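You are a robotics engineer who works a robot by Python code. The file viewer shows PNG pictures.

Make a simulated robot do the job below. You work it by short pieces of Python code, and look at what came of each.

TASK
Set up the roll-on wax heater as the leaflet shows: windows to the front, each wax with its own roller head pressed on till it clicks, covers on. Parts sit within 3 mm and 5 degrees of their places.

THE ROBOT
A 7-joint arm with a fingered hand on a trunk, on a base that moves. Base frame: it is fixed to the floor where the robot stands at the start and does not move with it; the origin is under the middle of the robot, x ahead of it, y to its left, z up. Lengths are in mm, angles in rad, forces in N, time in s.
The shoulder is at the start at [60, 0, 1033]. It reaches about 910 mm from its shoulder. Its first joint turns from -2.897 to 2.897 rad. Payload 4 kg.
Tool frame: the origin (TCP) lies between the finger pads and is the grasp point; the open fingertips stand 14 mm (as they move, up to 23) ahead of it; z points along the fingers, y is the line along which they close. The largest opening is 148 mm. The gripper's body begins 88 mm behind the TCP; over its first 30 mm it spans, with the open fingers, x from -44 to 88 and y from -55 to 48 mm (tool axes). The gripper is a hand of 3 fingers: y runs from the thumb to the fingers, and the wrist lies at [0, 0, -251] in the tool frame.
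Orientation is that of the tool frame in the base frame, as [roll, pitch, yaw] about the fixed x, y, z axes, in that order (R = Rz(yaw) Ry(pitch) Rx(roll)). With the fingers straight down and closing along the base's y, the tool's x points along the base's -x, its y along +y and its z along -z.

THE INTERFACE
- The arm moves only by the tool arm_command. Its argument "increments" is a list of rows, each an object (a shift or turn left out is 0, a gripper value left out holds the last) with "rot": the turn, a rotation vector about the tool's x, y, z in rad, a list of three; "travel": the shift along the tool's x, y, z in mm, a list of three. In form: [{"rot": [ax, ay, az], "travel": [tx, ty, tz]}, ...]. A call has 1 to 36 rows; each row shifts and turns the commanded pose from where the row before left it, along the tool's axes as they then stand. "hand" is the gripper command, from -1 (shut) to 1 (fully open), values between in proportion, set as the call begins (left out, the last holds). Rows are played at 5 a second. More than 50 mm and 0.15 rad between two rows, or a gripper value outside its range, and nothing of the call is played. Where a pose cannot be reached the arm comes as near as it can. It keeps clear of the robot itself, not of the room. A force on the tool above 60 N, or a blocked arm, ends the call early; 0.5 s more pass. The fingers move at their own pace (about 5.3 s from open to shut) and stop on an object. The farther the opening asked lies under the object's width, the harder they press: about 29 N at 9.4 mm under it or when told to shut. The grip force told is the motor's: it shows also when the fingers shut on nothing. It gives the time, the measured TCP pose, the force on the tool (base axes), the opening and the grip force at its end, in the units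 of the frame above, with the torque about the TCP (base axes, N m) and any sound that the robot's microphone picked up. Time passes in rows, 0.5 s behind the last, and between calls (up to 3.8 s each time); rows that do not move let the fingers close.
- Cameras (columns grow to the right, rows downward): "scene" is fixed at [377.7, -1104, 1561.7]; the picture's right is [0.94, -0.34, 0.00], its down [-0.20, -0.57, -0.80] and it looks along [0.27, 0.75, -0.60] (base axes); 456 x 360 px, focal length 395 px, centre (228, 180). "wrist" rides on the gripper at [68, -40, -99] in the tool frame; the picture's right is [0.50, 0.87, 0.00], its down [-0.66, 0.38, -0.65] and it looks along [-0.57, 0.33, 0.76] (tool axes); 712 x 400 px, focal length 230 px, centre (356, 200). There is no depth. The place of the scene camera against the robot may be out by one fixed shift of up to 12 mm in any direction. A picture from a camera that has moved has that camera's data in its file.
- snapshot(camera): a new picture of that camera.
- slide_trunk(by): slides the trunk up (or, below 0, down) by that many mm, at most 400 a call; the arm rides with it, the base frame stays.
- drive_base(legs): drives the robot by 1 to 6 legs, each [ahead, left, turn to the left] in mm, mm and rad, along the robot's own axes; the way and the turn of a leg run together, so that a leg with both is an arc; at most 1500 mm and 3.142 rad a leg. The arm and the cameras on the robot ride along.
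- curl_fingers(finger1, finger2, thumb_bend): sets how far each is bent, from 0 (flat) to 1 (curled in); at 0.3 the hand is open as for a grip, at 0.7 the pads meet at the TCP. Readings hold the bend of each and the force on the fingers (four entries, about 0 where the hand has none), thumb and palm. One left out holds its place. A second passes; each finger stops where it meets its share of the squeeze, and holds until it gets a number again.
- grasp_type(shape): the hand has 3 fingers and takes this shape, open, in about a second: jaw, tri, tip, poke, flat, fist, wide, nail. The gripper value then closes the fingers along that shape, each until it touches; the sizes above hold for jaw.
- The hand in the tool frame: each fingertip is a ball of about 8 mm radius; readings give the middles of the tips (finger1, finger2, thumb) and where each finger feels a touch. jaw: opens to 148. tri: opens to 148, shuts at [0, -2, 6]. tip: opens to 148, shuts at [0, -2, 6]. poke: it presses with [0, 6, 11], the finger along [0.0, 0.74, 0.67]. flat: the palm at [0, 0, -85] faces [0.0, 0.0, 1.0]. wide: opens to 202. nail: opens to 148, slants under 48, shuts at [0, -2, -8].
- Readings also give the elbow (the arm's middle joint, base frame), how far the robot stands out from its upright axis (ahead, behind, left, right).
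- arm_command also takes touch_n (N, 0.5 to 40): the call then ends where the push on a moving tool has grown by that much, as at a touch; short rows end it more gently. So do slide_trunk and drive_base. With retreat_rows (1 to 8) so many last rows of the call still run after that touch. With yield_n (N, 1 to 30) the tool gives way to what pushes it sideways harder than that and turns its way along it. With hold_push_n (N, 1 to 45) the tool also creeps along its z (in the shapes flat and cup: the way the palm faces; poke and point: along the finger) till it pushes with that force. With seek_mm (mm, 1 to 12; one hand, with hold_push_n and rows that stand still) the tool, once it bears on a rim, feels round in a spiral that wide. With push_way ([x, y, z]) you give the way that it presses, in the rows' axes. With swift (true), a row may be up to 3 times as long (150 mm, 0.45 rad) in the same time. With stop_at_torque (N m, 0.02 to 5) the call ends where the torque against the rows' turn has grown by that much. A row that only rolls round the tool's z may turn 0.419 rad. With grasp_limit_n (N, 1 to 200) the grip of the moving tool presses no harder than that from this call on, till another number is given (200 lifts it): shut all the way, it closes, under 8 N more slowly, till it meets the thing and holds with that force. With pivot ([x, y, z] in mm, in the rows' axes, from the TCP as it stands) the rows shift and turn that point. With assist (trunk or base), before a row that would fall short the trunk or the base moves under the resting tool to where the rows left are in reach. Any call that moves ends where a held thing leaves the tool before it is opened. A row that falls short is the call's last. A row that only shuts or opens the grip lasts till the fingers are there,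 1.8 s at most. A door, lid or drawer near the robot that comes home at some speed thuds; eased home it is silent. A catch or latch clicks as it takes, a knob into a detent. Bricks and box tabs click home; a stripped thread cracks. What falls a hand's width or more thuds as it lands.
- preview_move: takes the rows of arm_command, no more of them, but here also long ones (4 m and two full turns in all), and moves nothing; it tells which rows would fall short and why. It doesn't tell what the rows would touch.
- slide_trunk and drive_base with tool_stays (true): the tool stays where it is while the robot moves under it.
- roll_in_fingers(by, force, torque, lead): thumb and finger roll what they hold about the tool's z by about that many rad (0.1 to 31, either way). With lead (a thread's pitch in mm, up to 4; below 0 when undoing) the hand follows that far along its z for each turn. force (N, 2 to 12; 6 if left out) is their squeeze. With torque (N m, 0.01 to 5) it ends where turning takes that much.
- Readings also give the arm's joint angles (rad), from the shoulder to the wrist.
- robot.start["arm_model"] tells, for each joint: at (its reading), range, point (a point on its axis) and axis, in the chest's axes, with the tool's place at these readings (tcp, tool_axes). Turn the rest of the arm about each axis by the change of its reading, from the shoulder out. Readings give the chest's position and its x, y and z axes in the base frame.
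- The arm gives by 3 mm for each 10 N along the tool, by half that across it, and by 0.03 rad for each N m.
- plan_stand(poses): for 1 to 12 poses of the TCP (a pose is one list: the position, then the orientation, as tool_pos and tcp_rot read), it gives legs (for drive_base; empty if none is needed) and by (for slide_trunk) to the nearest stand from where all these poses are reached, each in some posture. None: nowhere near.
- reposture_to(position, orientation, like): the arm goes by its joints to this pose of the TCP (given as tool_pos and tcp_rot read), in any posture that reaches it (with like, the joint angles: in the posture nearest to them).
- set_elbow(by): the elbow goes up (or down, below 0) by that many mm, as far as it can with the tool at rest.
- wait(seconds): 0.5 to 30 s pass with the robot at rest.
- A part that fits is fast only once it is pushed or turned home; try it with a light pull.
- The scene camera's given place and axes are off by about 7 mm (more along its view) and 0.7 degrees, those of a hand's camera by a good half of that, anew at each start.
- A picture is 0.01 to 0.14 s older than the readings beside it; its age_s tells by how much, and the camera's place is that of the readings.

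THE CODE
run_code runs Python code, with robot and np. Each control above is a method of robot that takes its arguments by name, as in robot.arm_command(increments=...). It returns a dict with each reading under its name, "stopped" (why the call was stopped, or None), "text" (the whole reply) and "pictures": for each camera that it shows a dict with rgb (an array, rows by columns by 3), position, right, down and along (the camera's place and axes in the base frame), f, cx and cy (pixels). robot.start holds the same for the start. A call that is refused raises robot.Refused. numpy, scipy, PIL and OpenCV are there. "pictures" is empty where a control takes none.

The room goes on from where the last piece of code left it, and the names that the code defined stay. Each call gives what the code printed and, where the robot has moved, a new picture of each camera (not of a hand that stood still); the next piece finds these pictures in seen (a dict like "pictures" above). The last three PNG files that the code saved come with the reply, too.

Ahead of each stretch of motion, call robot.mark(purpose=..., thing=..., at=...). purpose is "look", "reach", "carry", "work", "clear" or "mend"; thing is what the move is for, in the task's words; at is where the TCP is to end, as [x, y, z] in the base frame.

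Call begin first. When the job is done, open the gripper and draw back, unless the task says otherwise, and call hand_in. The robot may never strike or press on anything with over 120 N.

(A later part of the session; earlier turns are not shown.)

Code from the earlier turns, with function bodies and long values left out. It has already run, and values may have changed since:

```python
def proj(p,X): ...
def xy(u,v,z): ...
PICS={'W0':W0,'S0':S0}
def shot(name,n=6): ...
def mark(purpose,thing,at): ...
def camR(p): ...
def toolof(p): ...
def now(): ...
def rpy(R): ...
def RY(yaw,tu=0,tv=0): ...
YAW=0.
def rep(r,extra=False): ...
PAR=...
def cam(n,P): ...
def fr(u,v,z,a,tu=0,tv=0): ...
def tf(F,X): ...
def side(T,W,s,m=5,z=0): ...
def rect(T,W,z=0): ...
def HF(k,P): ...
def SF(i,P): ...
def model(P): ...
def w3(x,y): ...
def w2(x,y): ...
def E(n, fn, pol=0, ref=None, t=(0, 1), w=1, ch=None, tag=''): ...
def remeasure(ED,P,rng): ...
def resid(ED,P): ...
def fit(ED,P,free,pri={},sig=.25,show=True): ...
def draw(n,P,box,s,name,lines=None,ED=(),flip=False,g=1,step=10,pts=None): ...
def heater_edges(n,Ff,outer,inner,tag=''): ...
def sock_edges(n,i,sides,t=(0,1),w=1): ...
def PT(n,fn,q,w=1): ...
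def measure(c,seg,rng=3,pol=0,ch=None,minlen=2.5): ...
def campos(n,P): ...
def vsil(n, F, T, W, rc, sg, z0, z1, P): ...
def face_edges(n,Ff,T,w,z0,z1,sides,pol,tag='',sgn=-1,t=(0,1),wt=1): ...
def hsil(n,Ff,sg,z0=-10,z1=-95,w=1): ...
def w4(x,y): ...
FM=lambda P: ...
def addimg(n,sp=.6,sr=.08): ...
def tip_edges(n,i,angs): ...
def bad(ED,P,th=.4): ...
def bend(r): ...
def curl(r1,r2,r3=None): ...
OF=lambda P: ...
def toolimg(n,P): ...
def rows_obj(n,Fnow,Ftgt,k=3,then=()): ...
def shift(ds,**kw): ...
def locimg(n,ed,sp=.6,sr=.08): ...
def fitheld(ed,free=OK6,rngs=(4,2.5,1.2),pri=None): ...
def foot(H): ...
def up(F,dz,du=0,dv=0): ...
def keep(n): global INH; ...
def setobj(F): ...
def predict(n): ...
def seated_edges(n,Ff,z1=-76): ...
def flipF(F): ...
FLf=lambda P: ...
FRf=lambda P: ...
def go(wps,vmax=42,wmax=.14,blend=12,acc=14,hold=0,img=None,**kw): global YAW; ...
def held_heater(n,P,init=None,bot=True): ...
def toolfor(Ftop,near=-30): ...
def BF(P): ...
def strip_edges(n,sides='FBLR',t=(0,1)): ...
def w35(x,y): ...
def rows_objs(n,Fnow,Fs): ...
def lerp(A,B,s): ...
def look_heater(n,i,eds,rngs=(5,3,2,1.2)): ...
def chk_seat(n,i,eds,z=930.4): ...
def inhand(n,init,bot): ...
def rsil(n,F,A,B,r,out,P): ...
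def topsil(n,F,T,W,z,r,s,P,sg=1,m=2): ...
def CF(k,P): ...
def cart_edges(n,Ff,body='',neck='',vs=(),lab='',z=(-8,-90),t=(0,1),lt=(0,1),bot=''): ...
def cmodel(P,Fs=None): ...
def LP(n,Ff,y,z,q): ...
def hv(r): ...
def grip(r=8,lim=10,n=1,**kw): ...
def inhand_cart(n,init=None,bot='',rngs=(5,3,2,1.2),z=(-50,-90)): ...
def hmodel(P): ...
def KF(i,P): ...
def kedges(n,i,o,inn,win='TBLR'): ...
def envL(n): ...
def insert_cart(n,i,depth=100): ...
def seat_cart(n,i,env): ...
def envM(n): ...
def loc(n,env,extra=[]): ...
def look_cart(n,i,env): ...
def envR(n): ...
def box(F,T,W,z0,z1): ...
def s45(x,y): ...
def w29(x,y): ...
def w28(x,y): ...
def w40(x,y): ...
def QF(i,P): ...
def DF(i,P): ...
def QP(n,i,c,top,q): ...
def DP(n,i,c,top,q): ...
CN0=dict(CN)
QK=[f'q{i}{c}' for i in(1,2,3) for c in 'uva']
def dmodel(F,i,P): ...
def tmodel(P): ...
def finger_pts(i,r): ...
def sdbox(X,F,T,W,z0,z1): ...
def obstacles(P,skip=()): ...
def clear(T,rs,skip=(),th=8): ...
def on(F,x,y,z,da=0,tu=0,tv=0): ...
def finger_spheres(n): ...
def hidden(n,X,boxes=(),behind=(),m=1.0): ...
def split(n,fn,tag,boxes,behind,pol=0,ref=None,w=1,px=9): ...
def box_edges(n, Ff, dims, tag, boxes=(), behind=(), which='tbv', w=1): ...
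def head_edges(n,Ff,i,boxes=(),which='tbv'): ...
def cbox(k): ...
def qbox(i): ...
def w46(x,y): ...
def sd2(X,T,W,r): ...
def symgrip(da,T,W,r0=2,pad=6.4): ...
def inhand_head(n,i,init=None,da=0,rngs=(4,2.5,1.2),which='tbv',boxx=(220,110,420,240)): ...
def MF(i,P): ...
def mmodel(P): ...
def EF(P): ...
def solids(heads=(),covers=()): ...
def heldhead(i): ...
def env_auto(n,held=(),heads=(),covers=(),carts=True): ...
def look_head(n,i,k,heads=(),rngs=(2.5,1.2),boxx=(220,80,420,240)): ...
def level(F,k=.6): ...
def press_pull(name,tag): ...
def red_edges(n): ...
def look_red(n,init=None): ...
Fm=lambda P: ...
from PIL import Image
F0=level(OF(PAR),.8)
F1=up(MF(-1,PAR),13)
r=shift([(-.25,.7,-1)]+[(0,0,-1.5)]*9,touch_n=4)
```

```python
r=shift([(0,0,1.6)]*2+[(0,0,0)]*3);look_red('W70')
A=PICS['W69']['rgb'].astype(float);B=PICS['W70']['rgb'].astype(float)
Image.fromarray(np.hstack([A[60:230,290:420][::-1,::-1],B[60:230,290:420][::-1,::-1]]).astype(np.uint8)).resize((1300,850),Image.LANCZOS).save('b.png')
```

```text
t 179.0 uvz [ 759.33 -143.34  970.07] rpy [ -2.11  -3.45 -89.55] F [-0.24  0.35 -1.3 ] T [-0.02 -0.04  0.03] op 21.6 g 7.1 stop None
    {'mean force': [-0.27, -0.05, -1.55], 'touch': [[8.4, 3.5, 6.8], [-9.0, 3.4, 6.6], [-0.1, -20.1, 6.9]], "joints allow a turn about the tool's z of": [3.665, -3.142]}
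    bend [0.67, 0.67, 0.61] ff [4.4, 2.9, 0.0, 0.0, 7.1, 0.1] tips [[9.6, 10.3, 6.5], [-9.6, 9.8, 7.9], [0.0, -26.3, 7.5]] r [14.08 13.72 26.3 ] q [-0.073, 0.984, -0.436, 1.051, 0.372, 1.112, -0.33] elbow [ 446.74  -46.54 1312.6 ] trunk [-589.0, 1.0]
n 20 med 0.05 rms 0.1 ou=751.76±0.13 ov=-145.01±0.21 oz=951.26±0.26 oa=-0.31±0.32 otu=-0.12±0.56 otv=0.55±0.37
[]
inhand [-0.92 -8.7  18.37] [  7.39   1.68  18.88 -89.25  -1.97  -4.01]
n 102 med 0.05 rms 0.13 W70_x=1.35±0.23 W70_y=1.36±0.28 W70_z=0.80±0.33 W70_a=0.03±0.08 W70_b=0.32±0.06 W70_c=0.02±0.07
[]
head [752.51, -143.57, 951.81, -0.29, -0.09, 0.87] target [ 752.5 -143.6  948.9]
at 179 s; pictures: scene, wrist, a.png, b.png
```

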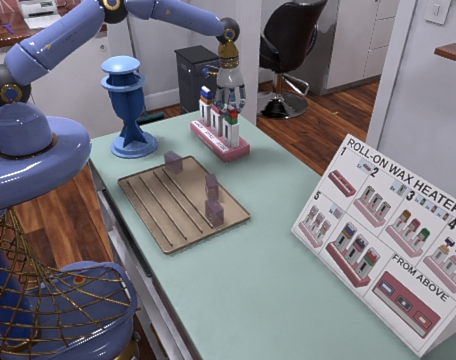

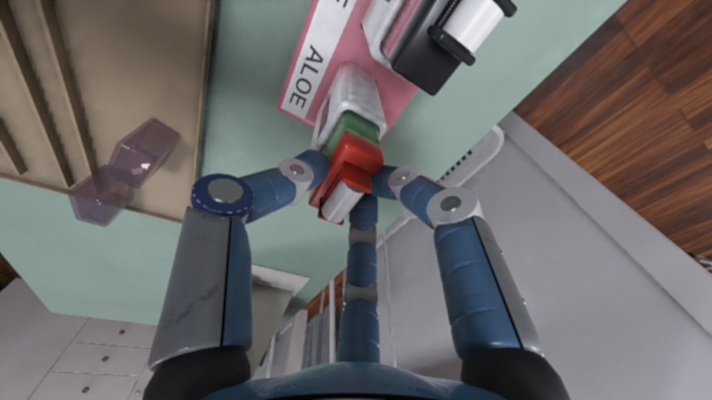

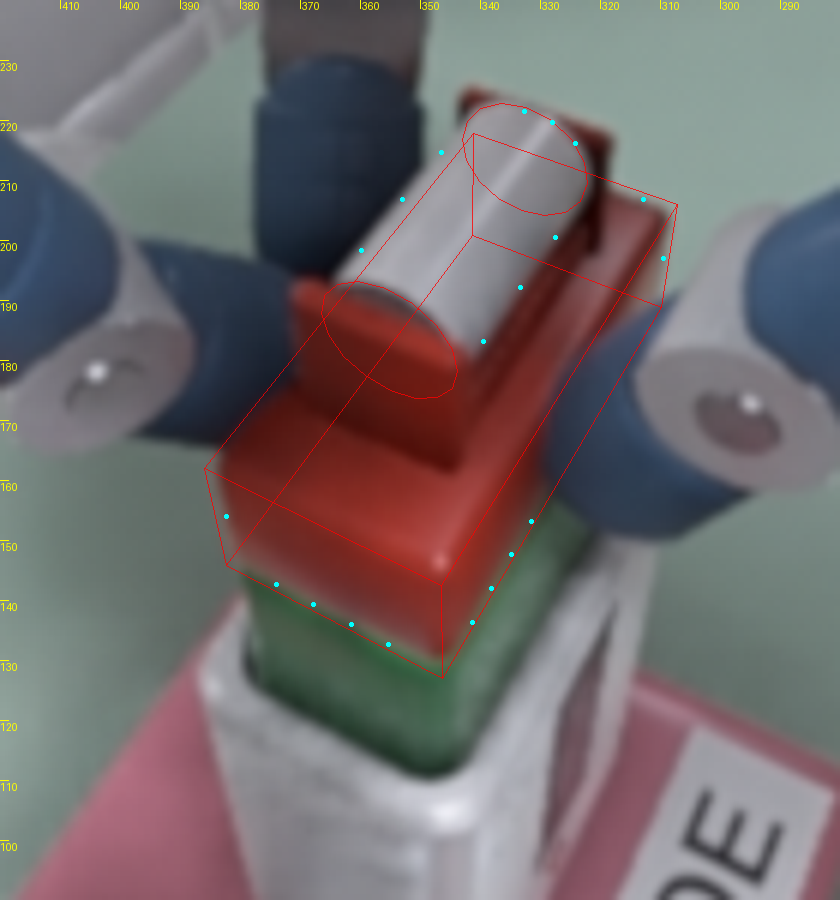

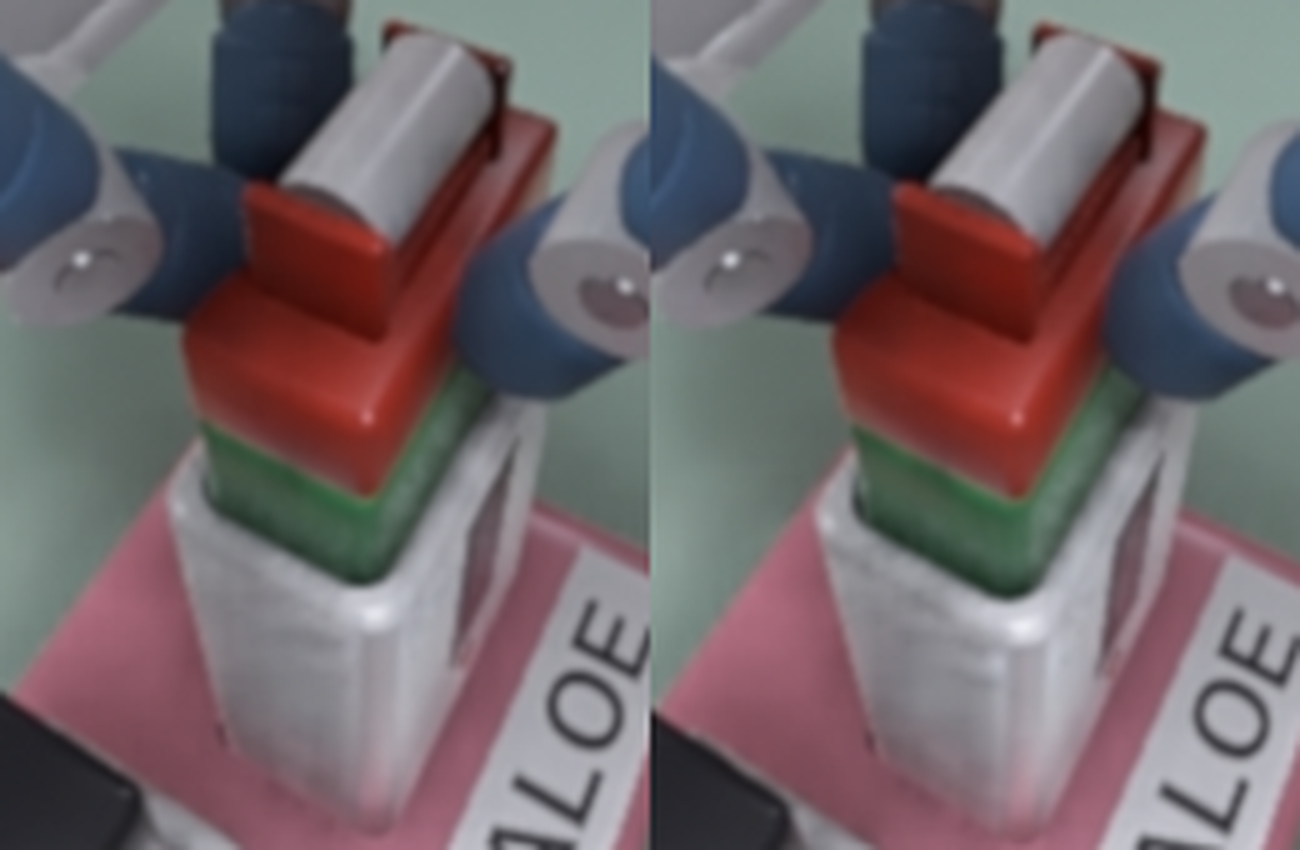

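```python
r=shift([(0,0,-1.5)]*2)
p,R=now();mark('clear','red roller head',xy(p[0],p[1],1020))
r=curl(33,33,33)
s=symgrip(0,PAR['qT'],PAR['qW']);print(s,PAR['qT'],PAR['qW'],PAR['qH'])
for i in(1,0,-1):
    T=on(KF(i,PAR),0,s[0][1],49);Rr=RY(*T[3:6]);S=solids((1,0,-1),[j for j in(1,0) if j>i]);o={}
    for f in range(3):
        P_=finger_pts(f,33);X=P_[:,:3]@Rr.T+T[:3]
        for k,b in S.items():
            d=(sdbox(X,*b)-P_[:,3]).min()
            if d<15:o[f'{f}{k}']=round(d,1)
    print(i,np.round(T,1),o)
```

```text
t 179.7 uvz [ 759.37 -142.51  968.8 ] rpy [ -2.17  -3.41 -89.53] F [0.25 0.25 0.1 ] T [ 0.05 -0.02  0.03] op 21.6 g 7.4 stop None
    {'touch': [[8.6, 4.0, 6.9], [-9.2, 4.0, 8.1], [-0.2, -20.1, 6.3]], "joints allow a turn about the tool's z of": [3.665, -3.142]}
    bend [0.67, 0.67, 0.61] ff [4.4, 2.9, 0.0, 0.0, 7.3, 0.1] tips [[9.6, 10.3, 6.5], [-9.6, 9.8, 7.9], [0.0, -26.3, 7.5]] r [14.08 13.72 26.3 ] q [-0.073, 0.986, -0.435, 1.056, 0.372, 1.105, -0.33] elbow [ 444.11  -46.93 1310.7 ] trunk [-589.0, 1.0]
t 181.0 uvz [ 759.72 -142.49  968.48] rpy [ -2.17  -3.37 -89.52] F [-0.12 -0.08 -0.1 ] T [ 0.02 -0.    0.  ] op 35.0 g 0.0 stop None
    {'mean force': [0.01, -0.07, 0.22]}
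    bend [0.62, 0.62, 0.56] ff [0.1, 0.0, 0.0, 0.1, 0.0, 0.0] tips [[19.0, 10.7, 6.3], [-19.0, 10.7, 7.0], [-0.6, -34.7, 6.1]] r [21.81 21.81 34.71] q [-0.073, 0.988, -0.435, 1.052, 0.372, 1.107, -0.33] elbow [ 442.54  -45.09 1309.6 ] trunk [-589.0, 1.0]
(array([-0.  , -9.92, 25.26]), array([30., 30.,  0.]), array([[-22.,   3.],
       [ 22.,   3.],
       [ -0., -35.]])) 30.955228524473412 57.572546079244795 55.3325198062567
1 [752.2  16.3 979.1   0.3   0.    0. ] {'0d1': np.float64(11.0), '0r1': np.float64(13.3), '1d1': np.float64(11.4), '1r1': np.float64(13.8), '2d0': np.float64(10.9), '2d1': np.float64(12.5), '2r1': np.float64(11.4)}
0 [752.  -68.3 979.1   1.2   0.    0. ] {'0d0': np.float64(11.4), '0r0': np.float64(13.8), '1d0': np.float64(11.0), '1r0': np.float64(13.3), '2d-1': np.float64(11.8), '2r-1': np.float64(11.8), '2d0': np.float64(12.7)}
-1 [ 751.9 -153.   979.1   -0.2    0.     0. ] {'0d-1': np.float64(11.7), '0r-1': np.float64(14.1), '1d-1': np.float64(10.7), '1r-1': np.float64(13.0), '2d-1': np.float64(11.9)}
at 181 s; pictures: scene, wrist
```

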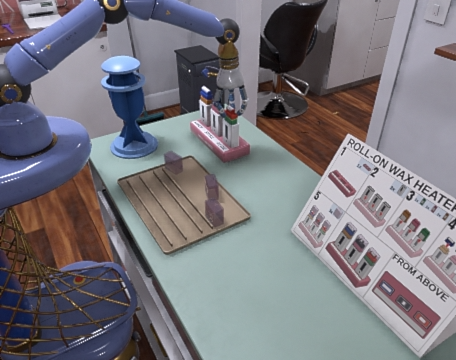

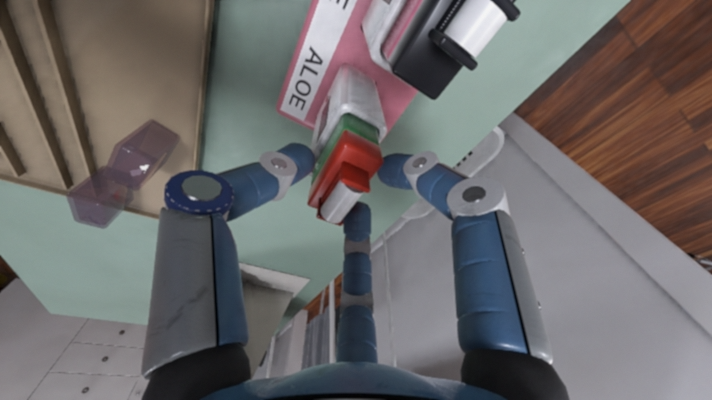

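```python
shot('W71')
GY=-9.9
T=on(QF(1,PAR),0,GY,49);H=on(QF(1,PAR),0,GY,80);print(T,H,YAW)
mark('reach','first cover',xy(*T[:3]))
p,R=now()
r=go([(p[0]-1,p[1],1020,-89,0,0),(690,-146,1025,-55),(H[0]+15,H[1]-3,H[2]+50,H[3]-4),H],blend=10)
shot('W72')
```

```text
[541.5179334394288, -143.4898658023707, 854.0926978509542, 16.136565978523425, 0, 0] [541.5179334394288, -143.4898658023707, 885.0926978509542, 16.136565978523425, 0, 0] -88.26804746968502
t 185.0 uvz [ 540.37 -142.86  881.97] rpy [-0.08  0.06 15.83] F [0.43 0.12 0.2 ] T [ 0.03  0.04 -0.02] op 43.6 g 0.1 stop None
    {"joints allow a turn about the tool's z of": [6.109, -1.92]}
    bend [0.56, 0.56, 0.56] ff [0.0, 0.0, 0.0, 0.1, 0.0, 0.0] tips [[29.0, 17.2, 6.1], [-29.6, 16.6, 6.3], [-0.6, -34.7, 6.1]] r [33.72 33.94 34.71] q [0.215, 0.627, -0.017, 2.047, 0.024, 0.466, -2.093] elbow [ 369.72  -99.78 1405.3 ] trunk [-589.0, 1.0]
at 185 s; pictures: scene, wrist
```

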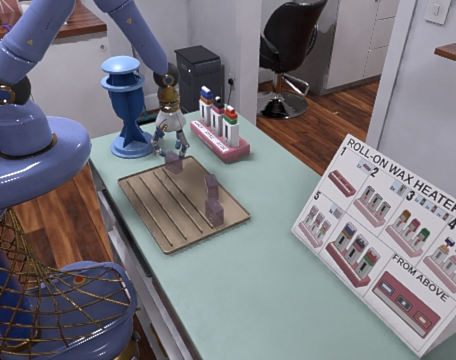

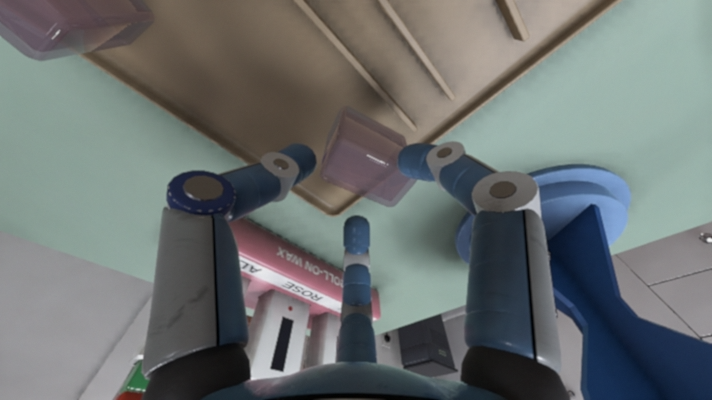

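```python
addimg('W72',1,.12)
draw('W72',PAR,(300,85,440,225),7,'a.png',box(*qbox(1)),flip=True,g=.7)
draw('W72',PAR,(300,85,440,225),7,'b.png',None,flip=True,g=.7)
draw('W72',PAR,(0,0,170,80),7,'c.png',box(*qbox(2)),flip=True,g=.7)
print(QK)
```

```text
['q1u', 'q1v', 'q1a', 'q2u', 'q2v', 'q2a', 'q3u', 'q3v', 'q3a']
at 185 s; pictures: a.png, b.png, c.png
```

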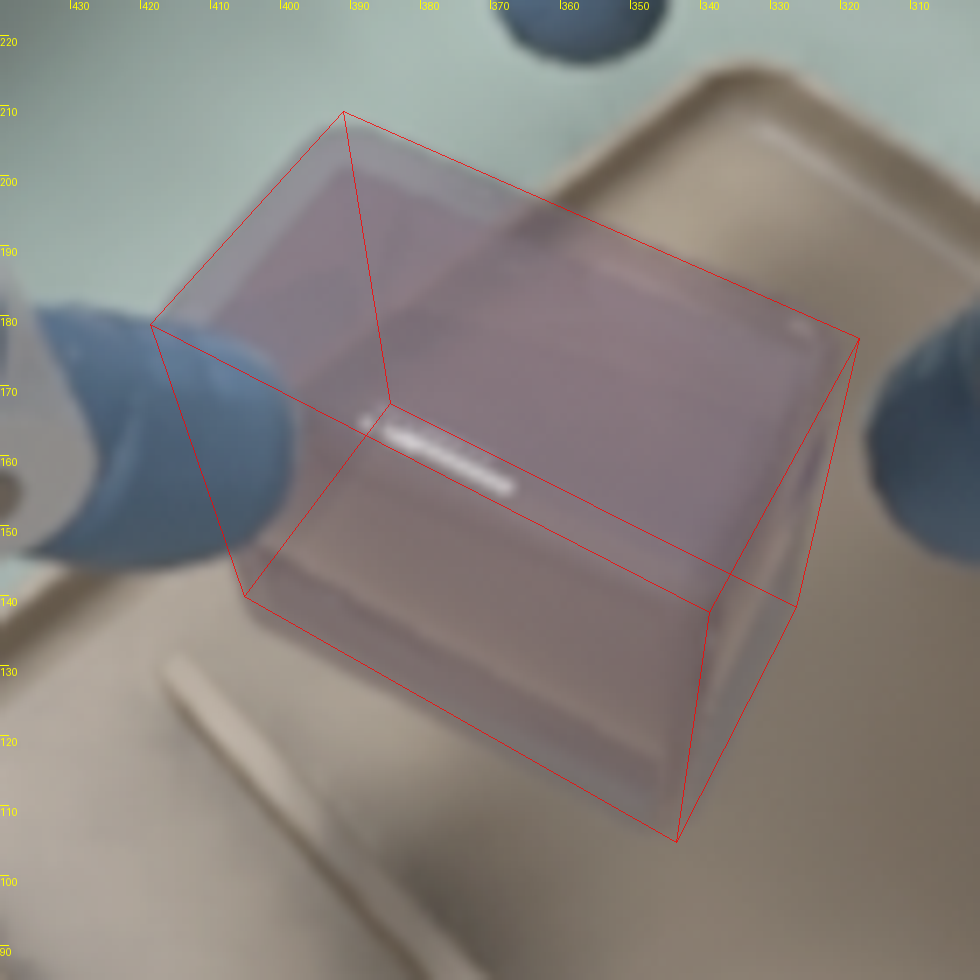

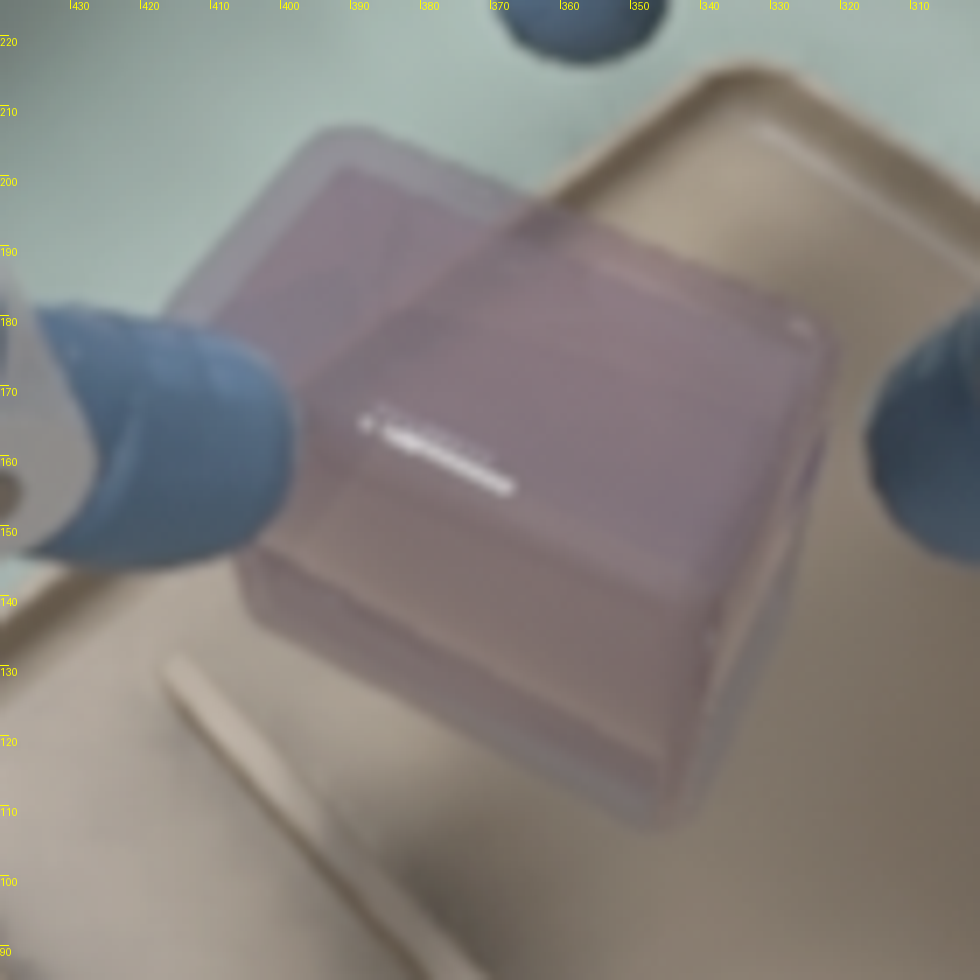

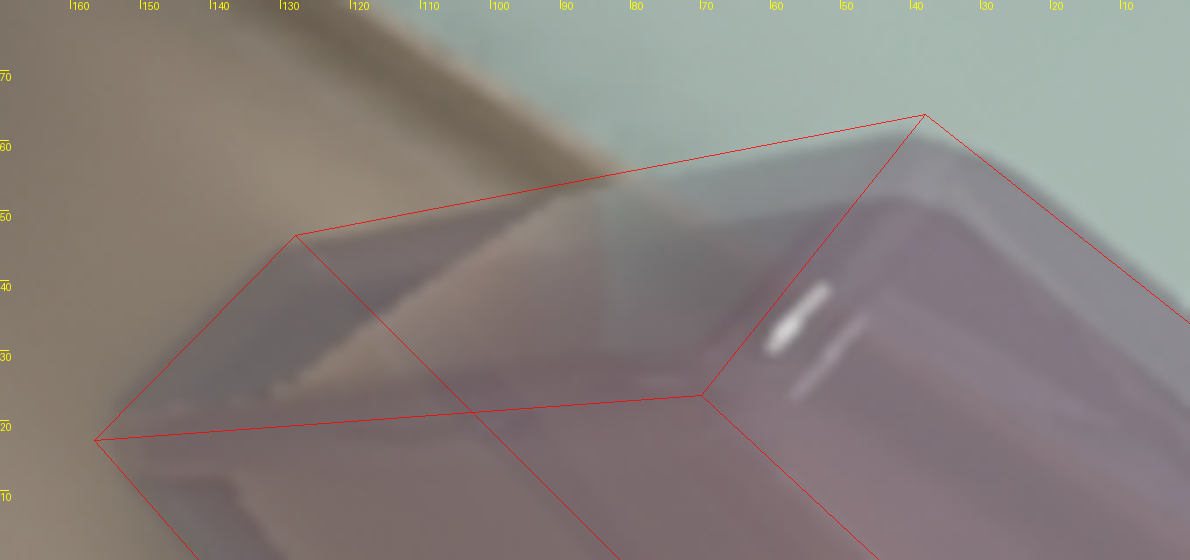

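```python
L=[]
for n in PICS:
    if n[0]!='W':continue
    has=n+'_x' in PAR
    if not has: addimg(n,1,.12)
    c=cam(n,PAR);o=[]
    for i in(1,2,3):
        X=tf(QF(i,PAR),[0,0,28]);q=proj(c,X);d=np.linalg.norm(campos(n,PAR)-X)
        if 10<q[0]<702 and 10<q[1]<390 and d<290 and not hidden(n,X,(),()): o.append((i,int(d),q.round().tolist()))
    if o: print(n,has,np.round(toolimg(n,PAR)[0]),round(rpy(toolimg(n,PAR)[1])[2]),o)
```

```text
W28 True [ 489. -181.  948.] 1 [(1, 260, [370.0, 174.0]), (2, 282, [192.0, 126.0])]
W29 True [ 490. -181.  914.] 1 [(1, 231, [372.0, 193.0]), (2, 256, [172.0, 142.0])]
W34 True [ 496. -401.  947.] 1 [(3, 241, [324.0, 143.0])]
W35 True [ 496. -403.  916.] 1 [(2, 272, [385.0, 228.0])]
W40 True [ 492. -291.  948.] 1 [(3, 253, [209.0, 84.0])]
W41 True [ 492. -291.  915.] 2 [(3, 227, [187.0, 95.0])]
W46 True [ 589. -178.  877.] 174 [(1, 188, [280.0, 185.0])]
W47 True [ 587. -177.  857.] 173 [(1, 172, [275.0, 202.0])]
W48 True [ 587. -179.  822.] 173 [(1, 149, [256.0, 239.0])]
W49 True [ 586. -180.  822.] 173 [(1, 149, [254.0, 238.0])]
W62 True [ 597. -447.  877.] -173 [(2, 185, [130.0, 33.0])]
W63 True [ 597. -448.  838.] -173 [(2, 158, [48.0, 42.0]), (3, 164, [261.0, 222.0])]
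W64 True [ 598. -447.  822.] -173 [(3, 153, [254.0, 242.0])]
W65 True [ 599. -447.  825.] -173 [(2, 148, [13.0, 55.0])]
W72 True [ 540. -143.  882.] 16 [(1, 170, [367.0, 156.0])]
at 185 s; pictures: none, as the robot has not moved
```

```python
PAR.setdefault('qr',2.);PAR.setdefault('qrb',1.)
def cov_edges(n,Ff,tag,boxes=(),behind=(),which='tbv',w=1):
    F=Ff(PAR);T,W=PAR['qT'],PAR['qW'];c=(campos(n,PAR)-F[0])@F[1]
    vis={'F':c[0]<-T/2,'B':c[0]>T/2,'L':c[1]>W/2,'R':c[1]<-W/2};o=[]
    for s in 'FBLR':
        fn=lambda P,s=s:topsil(n,Ff(P),P['qT'],P['qW'],0 if vis[s] else P['qH'],P['qrb'] if vis[s] else P['qr'],s,P,-1 if vis[s] else 1,m=2.5)
        if ('b' if vis[s] else 't') in which: o+=split(n,fn,tag+('b' if vis[s] else 't')+s,boxes,behind,w=w)
    for k,(a,b) in CN0.items():
        if vis[k[0]]!=vis[k[1]] and 'v' in which:
            def fn(P,a=a,b=b):
                r=P['qr'];x,y=a*(P['qT']/2-r),b*(P['qW']/2-r);return rsil(n,Ff(P),[x,y,4],[x,y,P['qH']-4],r,[a,b,0],P)
            o+=split(n,fn,tag+'v'+k,boxes,behind,w=w)
    return o
VW=[('W28',1),('W28',2),('W29',1),('W29',2),('W34',3),('W35',2),('W40',3),('W41',3),('W46',1),('W47',1),('W48',1),('W62',2),('W63',2),('W63',3),('W64',3),('W72',1),('W72',2),('W71',2),('W71',3)]
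P0=dict(PAR);PAR['qT']=32;PAR['qW']=58.5;PAR['qH']=56
EQ=sum([cov_edges(n,lambda P,i=i:QF(i,P),f'q{i}',[qbox(j) for j in(1,2,3) if j!=i]) for n,i in VW],[])
ks=sum([[n+'_'+k for k in 'xyzabc'] for n in {n for n,i in VW}],[])
pri={k:(PAR[k],.5 if k[-1] in 'xyz' else .08) for k in ks};pri.update(qr=(2.5,1),qrb=(1.5,1))
for rng,fr_ in[(3,[]),(2,[]),(1.2,ks)]:
    remeasure(EQ,PAR,rng);fit(EQ,PAR,QK+['qT','qW','qH','qr','qrb']+fr_,pri,sig=max(.25,rng/5))
bad(EQ,PAR,.6)
draw('W72',PAR,(300,85,440,225),7,'a.png',box(*qbox(1)),EQ,flip=True,g=.7)
draw('W47',PAR,(205,130,345,270),7,'b.png',box(*qbox(1)),EQ,flip=True,g=.7)
draw('W63',PAR,(190,150,330,290),7,'c.png',box(*qbox(3)),EQ,flip=True,g=.7)
```

```text
n 350 med 0.53 rms 1.03 q1u=538.09±0.09 q1v=-133.68±0.10 q1a=16.91±0.35 q2u=583.09±0.06 q2v=-312.84±0.06 q2a=-15.82±0.22 q3u=535.38±0.10 q3v=-414.32±0.09 q3a=-0.38±0.38 qT=33.37±0.30 qW=58.95±0.21 qH=58.07±0.18 qr=5.86±0.50 qrb=1.99±0.38
n 342 med 0.39 rms 0.8 q1u=538.14±0.06 q1v=-133.53±0.07 q1a=17.41±0.25 q2u=583.09±0.04 q2v=-312.80±0.04 q2a=-16.35±0.18 q3u=535.64±0.07 q3v=-414.22±0.06 q3a=0.35±0.30 qT=34.00±0.23 qW=59.54±0.15 qH=58.90±0.14 qr=7.46±0.39 qrb=2.47±0.30
n 306 med 0.11 rms 0.36 q1u=538.21±0.22 q1v=-133.78±0.23 q1a=17.76±0.19 q2u=582.99±0.19 q2v=-312.36±0.19 q2a=-16.66±0.13 q3u=535.01±0.23 q3v=-413.90±0.22 q3a=0.16±0.22 qT=33.74±0.20 qW=59.56±0.15 qH=58.71±0.23 qr=6.78±0.36 qrb=1.87±0.42 W29_x=0.22±0.31 W29_y=0.67±0.32 W29_z=1.02±0.29 W29_a=0.05±0.07 W29_b=-0.04±0.07 W29_c=-0.01±0.07 W41_x=-0.36±0.34 W41_y=-0.47±0.34 W41_z=-0.81±0.32 W41_a=0.01±0.07 W41_b=0.01±0.07 W41_c=-0.07±0.08 W48_x=1.62±0.31 W48_y=0.80±0.27 W48_z=0.59±0.27 W48_a=-0.04±0.07 W48_b=-0.04±0.07 W48_c=-0.07±0.08 W34_x=-0.05±0.35 W34_y=1.41±0.33 W34_z=-0.76±0.42 W34_a=0.07±0.07 W34_b=0.06±0.07 W34_c=0.02±0.08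 W47_x=0.07±0.32 W47_y=-0.07±0.29 W47_z=1.86±0.27 W47_a=-0.04±0.07 W47_b=0.03±0.07 W47_c=0.04±0.08 W72_x=0.37±0.25 W72_y=0.09±0.27 W72_z=-0.63±0.21 W72_a=-0.09±0.06 W72_b=-0.05±0.07 W72_c=0.13±0.06 W46_x=0.14±0.34 W46_y=0.00±0.30 W46_z=-0.05±0.30 W46_a=0.01±0.07 W46_b=-0.03±0.07 W46_c=-0.01±0.08 W62_x=0.55±0.30 W62_y=0.03±0.28 W62_z=-0.62±0.22 W62_a=-0.01±0.06 W62_b=-0.06±0.07 W62_c=0.02±0.07 W28_x=0.22±0.31 W28_y=0.99±0.33 W28_z=-0.45±0.28 W28_a=-0.04±0.06 W28_b=0.11±0.07 W28_c=0.05±0.06 W63_x=-1.54±0.27 W63_y=1.55±0.25 W63_z=-1.09±0.28 W63_a=-0.02±0.06 W63_b=0.00±0.07 W63_c=0.02±0.06 W71_x=-0.44±0.38 W71_y=0.46±0.43 W71_z=-0.40±0.40 W71_a=0.12±0.06 W71_b=0.02±0.07 W71_c=-0.05±0.06 W64_x=0.79±0.37 W64_y=0.14±0.29 W64_z=-0.11±0.34 W64_a=-0.09±0.07 W64_b=-0.06±0.07 W64_c=-0.02±0.08 W35_x=-0.28±0.39 W35_y=-0.28±0.39 W35_z=-0.38±0.39 W35_a=-0.05±0.07 W35_b=0.04±0.07 W35_c=-0.00±0.07 W40_x=-0.76±0.35 W40_y=0.42±0.33 W40_z=1.01±0.32 W40_a=-0.00±0.07 W40_b=0.09±0.07 W40_c=0.06±0.07
[('W28', 'q1tB', -0.86), ('W28', 'q1vBR', -0.86), ('W28', 'q2bF', -0.92), ('W28', 'q2vBL', 1.72), ('W29', 'q1bR', -1.26), ('W29', 'q1bR', 0.61), ('W29', 'q1vFL', -1.21), ('W29', 'q2bF', 0.87), ('W29', 'q2vBL', 0.81), ('W35', 'q2bF', -1.12), ('W40', 'q3tB', -0.77), ('W40', 'q3vFR', -0.69), ('W40', 'q3vBL', 1.05), ('W41', 'q3bF', -0.64), ('W41', 'q3bF', -0.72), ('W41', 'q3bF', -0.84), ('W41', 'q3vFR', -0.69), ('W41', 'q3vBL', 1.55), ('W46', 'q1tF', 1.1), ('W46', 'q1vFR', 1.11), ('W47', 'q1bR', -0.75), ('W47', 'q1vFR', 1.32), ('W48', 'q1tF', 1.32), ('W48', 'q1bB', 1.34), ('W48', 'q1vFR', 0.71), ('W71', 'q3vFL', 1.44)]
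at 185 s; pictures: a.png, b.png, c.png
```

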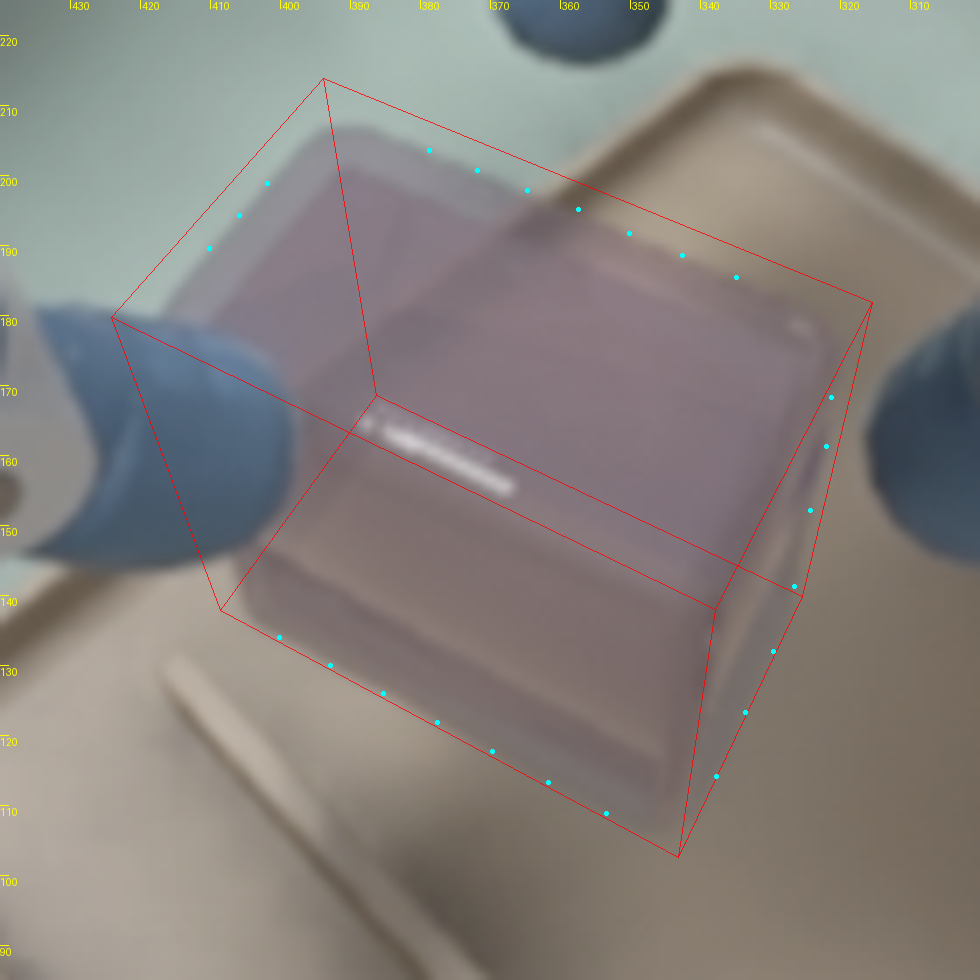

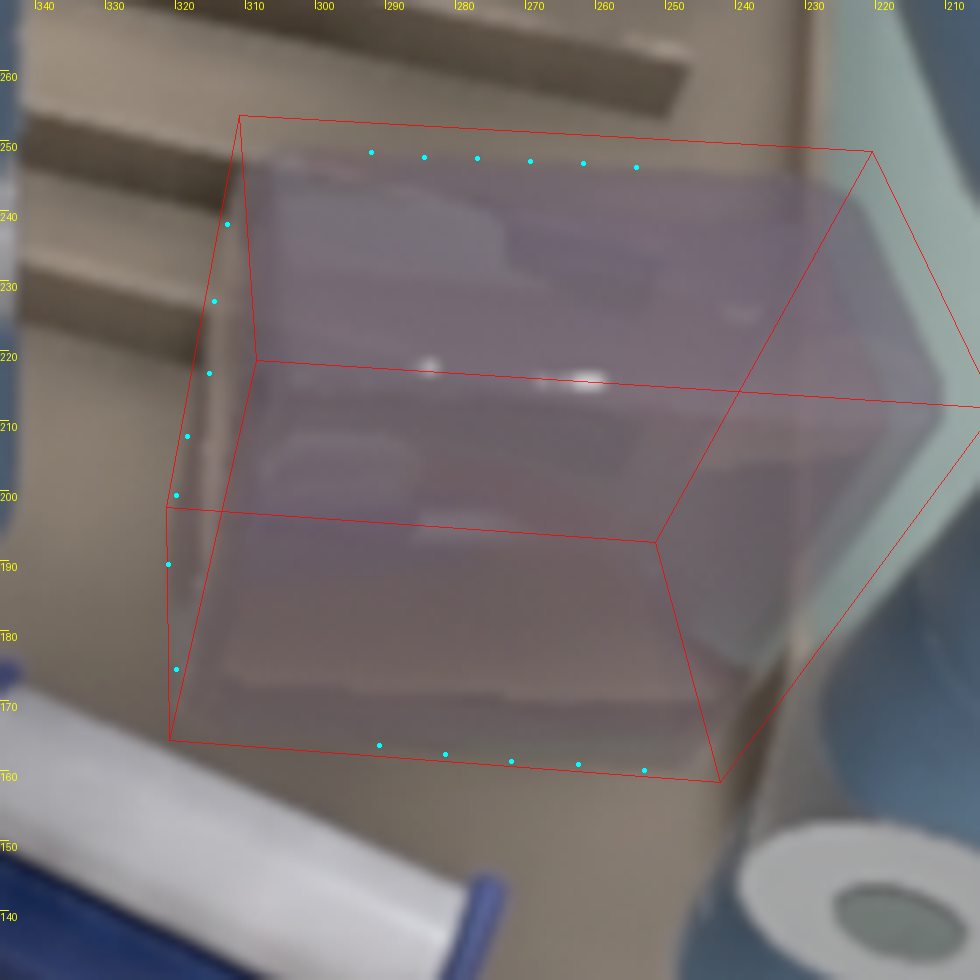

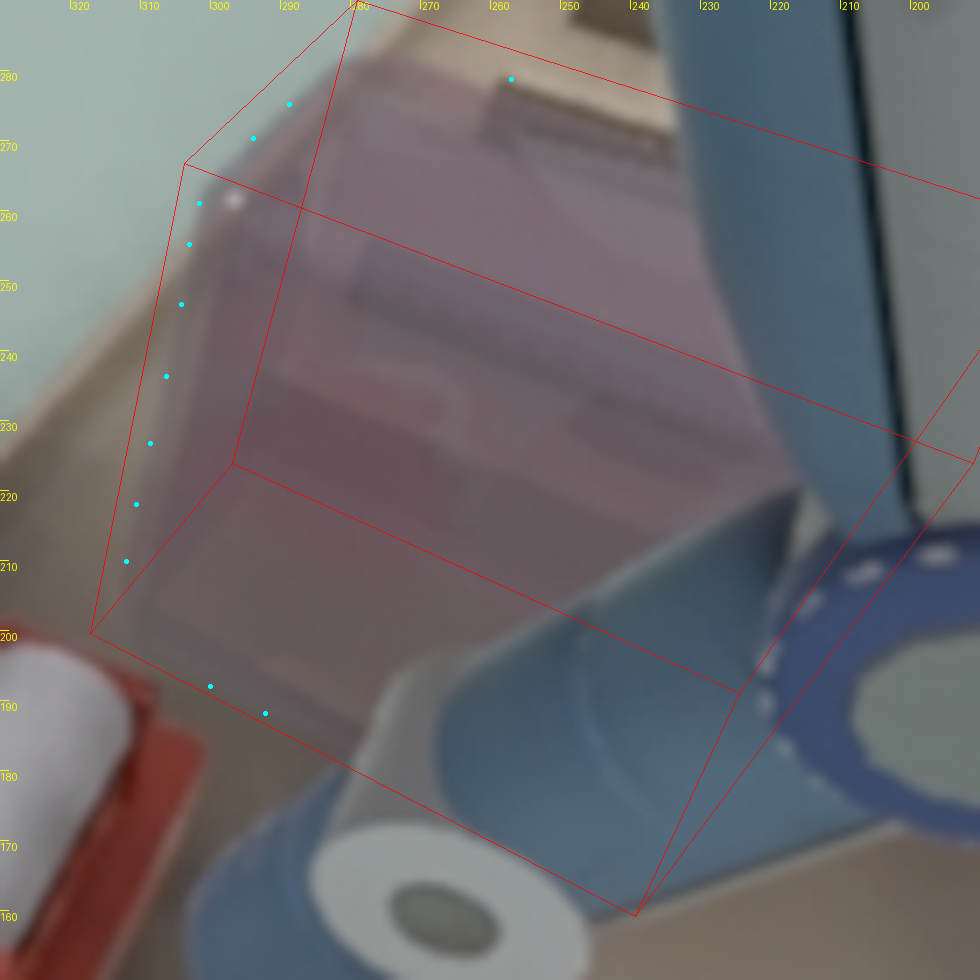

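```python
print({k:round(PAR[k],2) for k in['hT','hW','hr','hTi','hWi','cT','cT2','cW','cr','dT','dW','dr']})
def chroma(n):
    a=np.log(PICS[n]['rgb'].astype(float)+8);return .45*a[...,0]+.55*a[...,2]-a[...,1]
ims=[]
for n,b in[('W72',(300,85,440,225)),('W47',(195,130,335,270))]:
    c=chroma(n)[b[1]:b[3],b[0]:b[2]][::-1,::-1];ims.append(np.clip((c+.1)/.3*255,0,255))
Image.fromarray(np.hstack(ims).astype(np.uint8)).resize((1680,840),Image.BICUBIC).save('a.png')
ims=[]
for n,b in[('W72',(300,85,440,225)),('W47',(195,130,335,270))]:
    c=PICS[n]['rgb'].astype(float)@[.299,.587,.114];c=c[b[1]:b[3],b[0]:b[2]][::-1,::-1];ims.append(np.clip((c-55)/60*255,0,255))
Image.fromarray(np.hstack(ims).astype(np.uint8)).resize((1680,840),Image.BICUBIC).save('b.png')
```

```text
{'hT': 33.57, 'hW': 59.45, 'hr': 5.25, 'hTi': 25.32, 'hWi': 52.15, 'cT': 25.14, 'cT2': 24, 'cW': 49.02, 'cr': 3.22, 'dT': 23.28, 'dW': 49.6, 'dr': 1.61}
at 185 s; pictures: a.png, b.png
```

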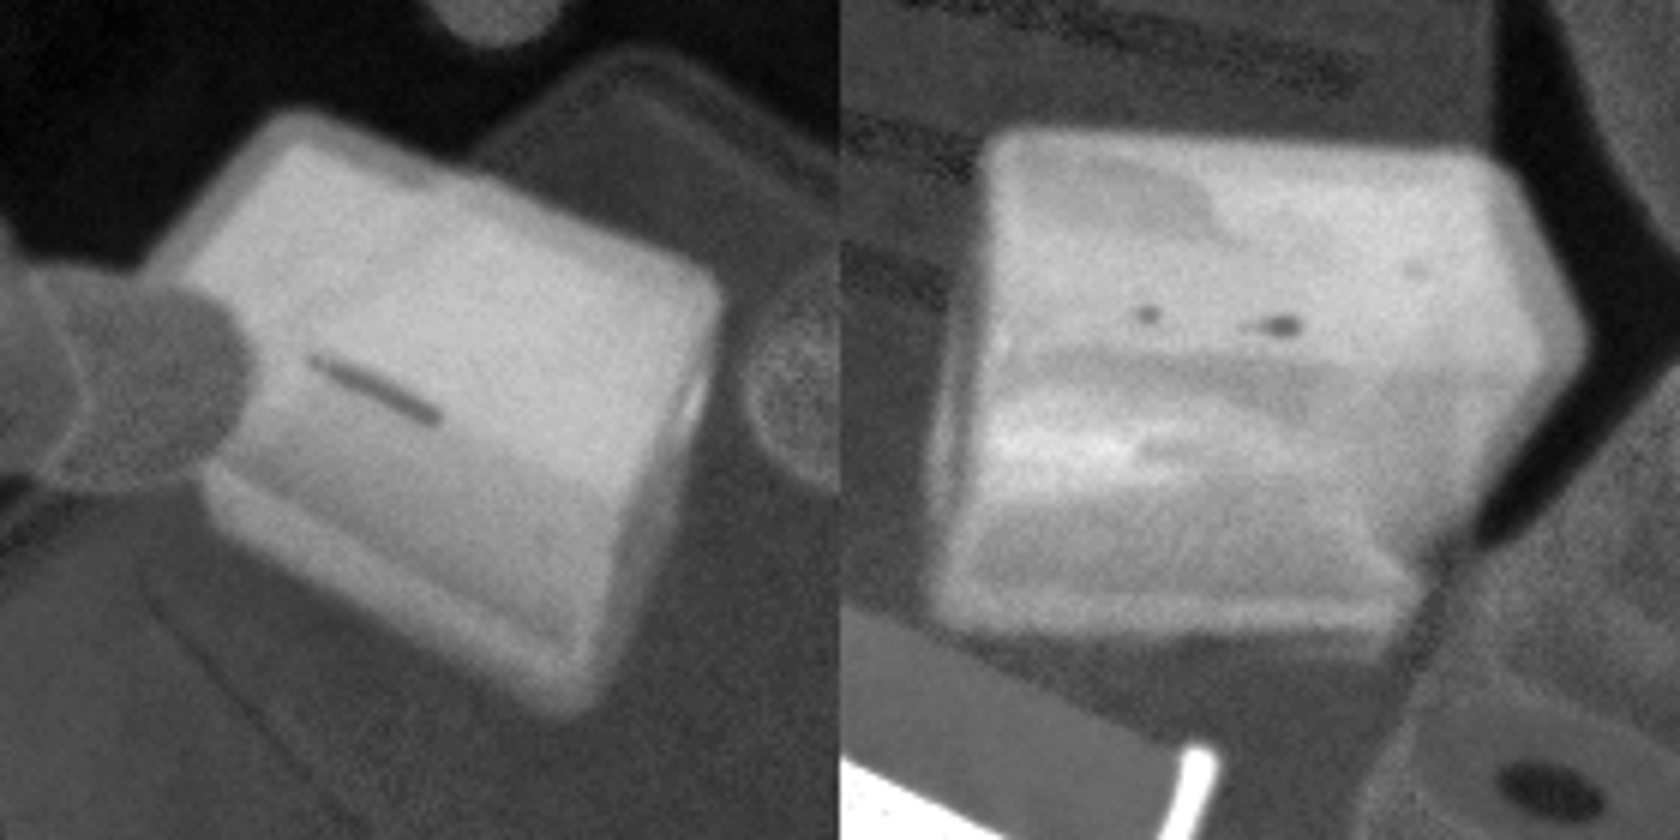

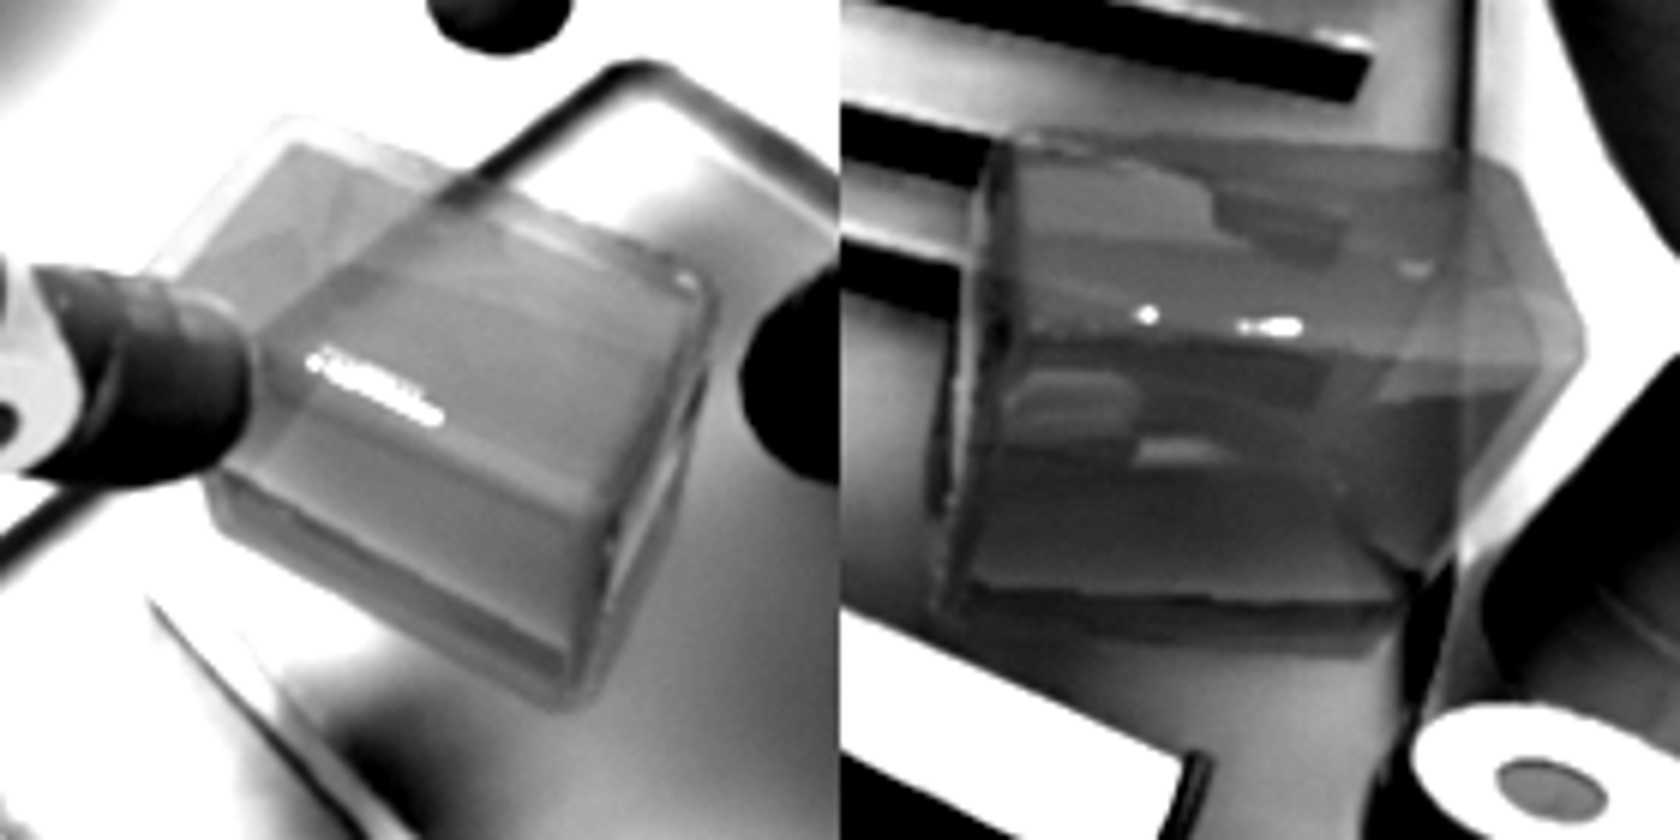

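```python
CH=[.45*3,-3,.55*3]
def cov_edges(n,Ff,tag,boxes=(),behind=(),which='tbv',w=1,usech=True,px=9):
    F=Ff(PAR);T,W=PAR['qT'],PAR['qW'];c=(campos(n,PAR)-F[0])@F[1]
    vis={'F':c[0]<-T/2,'B':c[0]>T/2,'L':c[1]>W/2,'R':c[1]<-W/2};o=[]
    for s in 'FBLR':
        def fn(P,s=s):
            r=P['qrb'] if vis[s] else P['qrt']
            return topsil(n,Ff(P),P['qT'],P['qW'],0 if vis[s] else P['qH'],r,s,P,-1 if vis[s] else 1,m=5.5-r)
        if ('b' if vis[s] else 't') in which: o+=split(n,fn,tag+('b' if vis[s] else 't')+s,boxes,behind,w=w,px=px)
    for k,(a,b) in CN0.items():
        if vis[k[0]]!=vis[k[1]] and 'v' in which:
            def fn(P,a=a,b=b):
                r=P['qr'];x,y=a*(P['qT']/2-r),b*(P['qW']/2-r);return rsil(n,Ff(P),[x,y,4],[x,y,P['qH']-5],r,[a,b,0],P)
            o+=split(n,fn,tag+'v'+k,boxes,behind,w=w,px=px)
    if usech:
        for e in o:
            if e['tag'][len(tag)]!='b': e.update(pol=1,ch=CH,ref=lambda P:tf(Ff(P),[0,0,28]))
    return o
for k in ks: PAR[k]=P0[k]
PAR.update(qT=33,qW=59,qH=57,qr=4.5,qrt=3.5,qrb=1)
EQ=sum([cov_edges(n,lambda P,i=i:QF(i,P),f'q{i}',[qbox(j) for j in(1,2,3) if j!=i],[qbox(j) for j in(1,2,3) if j!=i]) for n,i in VW],[])
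pri={k:(P0[k],.6 if k[-1] in 'xyz' else .08) for k in ks};pri.update(qr=(4,.5),qrb=(1,.5),qrt=(3.5,.5))
for rng,fr_ in[(2.5,[]),(2,ks),(1.2,ks)]:
    remeasure(EQ,PAR,rng);fit(EQ,PAR,QK+['qT','qW','qH','qr','qrt','qrb']+fr_,pri,sig=max(.25,rng/5),show=False)
fit(EQ,PAR,QK+['qT','qW','qH','qr','qrt','qrb']+addimg('W72',.6,.08),pri)
bad(EQ,PAR,.6)
draw('W72',PAR,(300,85,440,225),7,'a.png',box(*qbox(1)),EQ,flip=True,g=.7)
s=symgrip(0,PAR['qT'],PAR['qW'],4);print(s)
```

```text
n 315 med 0.16 rms 0.4 q1u=538.06±0.06 q1v=-133.98±0.06 q1a=17.73±0.16 q2u=582.52±0.03 q2v=-312.21±0.03 q2a=-16.50±0.10 q3u=534.56±0.04 q3v=-413.84±0.04 q3a=-0.24±0.16 qT=33.10±0.13 qW=58.91±0.10 qH=56.34±0.13 qr=5.48±0.22 qrt=2.18±0.27 qrb=1.06±0.17 W72_x=0.09±0.19 W72_y=0.26±0.23 W72_z=-0.61±0.13 W72_a=-0.11±0.05 W72_b=-0.06±0.06 W72_c=0.06±0.04
[('W28', 'q1bF', 1.06), ('W28', 'q1vBR', 1.01), ('W28', 'q2bF', -0.89), ('W29', 'q1bR', -0.7), ('W29', 'q2bF', 0.93), ('W29', 'q2vBL', 1.32), ('W29', 'q2vBL', 0.81), ('W34', 'q3vFR', -1.06), ('W35', 'q2bF', -0.95), ('W35', 'q2vFL', -0.8), ('W40', 'q3tB', -1.06), ('W40', 'q3vFR', 1.28), ('W41', 'q3bF', 0.62), ('W41', 'q3bF', -0.9), ('W41', 'q3bF', -0.97), ('W41', 'q3bF', -1.13), ('W41', 'q3tB', 0.8), ('W41', 'q3vBL', 0.91), ('W46', 'q1tF', 1.12), ('W46', 'q1vFR', -0.61), ('W46', 'q1vFR', 0.82), ('W46', 'q1vFR', 1.02), ('W47', 'q1bR', -0.8), ('W48', 'q1tF', 1.15), ('W48', 'q1tF', 1.02), ('W48', 'q1bB', -0.64), ('W48', 'q1bB', 1.68), ('W48', 'q1vFR', -0.7), ('W48', 'q1vFR', 0.63), ('W62', 'q2tF', 0.76), ('W62', 'q2tF', 1.17), ('W63', 'q2vFR', 0.73), ('W63', 'q3bB', -0.64), ('W63', 'q3vBR', -1.36), ('W64', 'q3vBR', 0.8), ('W64', 'q3vBR', 0.66), ('W71', 'q2tR', -1.26), ('W71', 'q2vBR', 0.83)]
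(array([-0.  , -9.36, 26.5 ]), array([30., 30.,  0.]), array([[-23.,   4.],
       [ 23.,   4.],
       [ -0., -36.]]))
at 185 s; pictures: a.png
```

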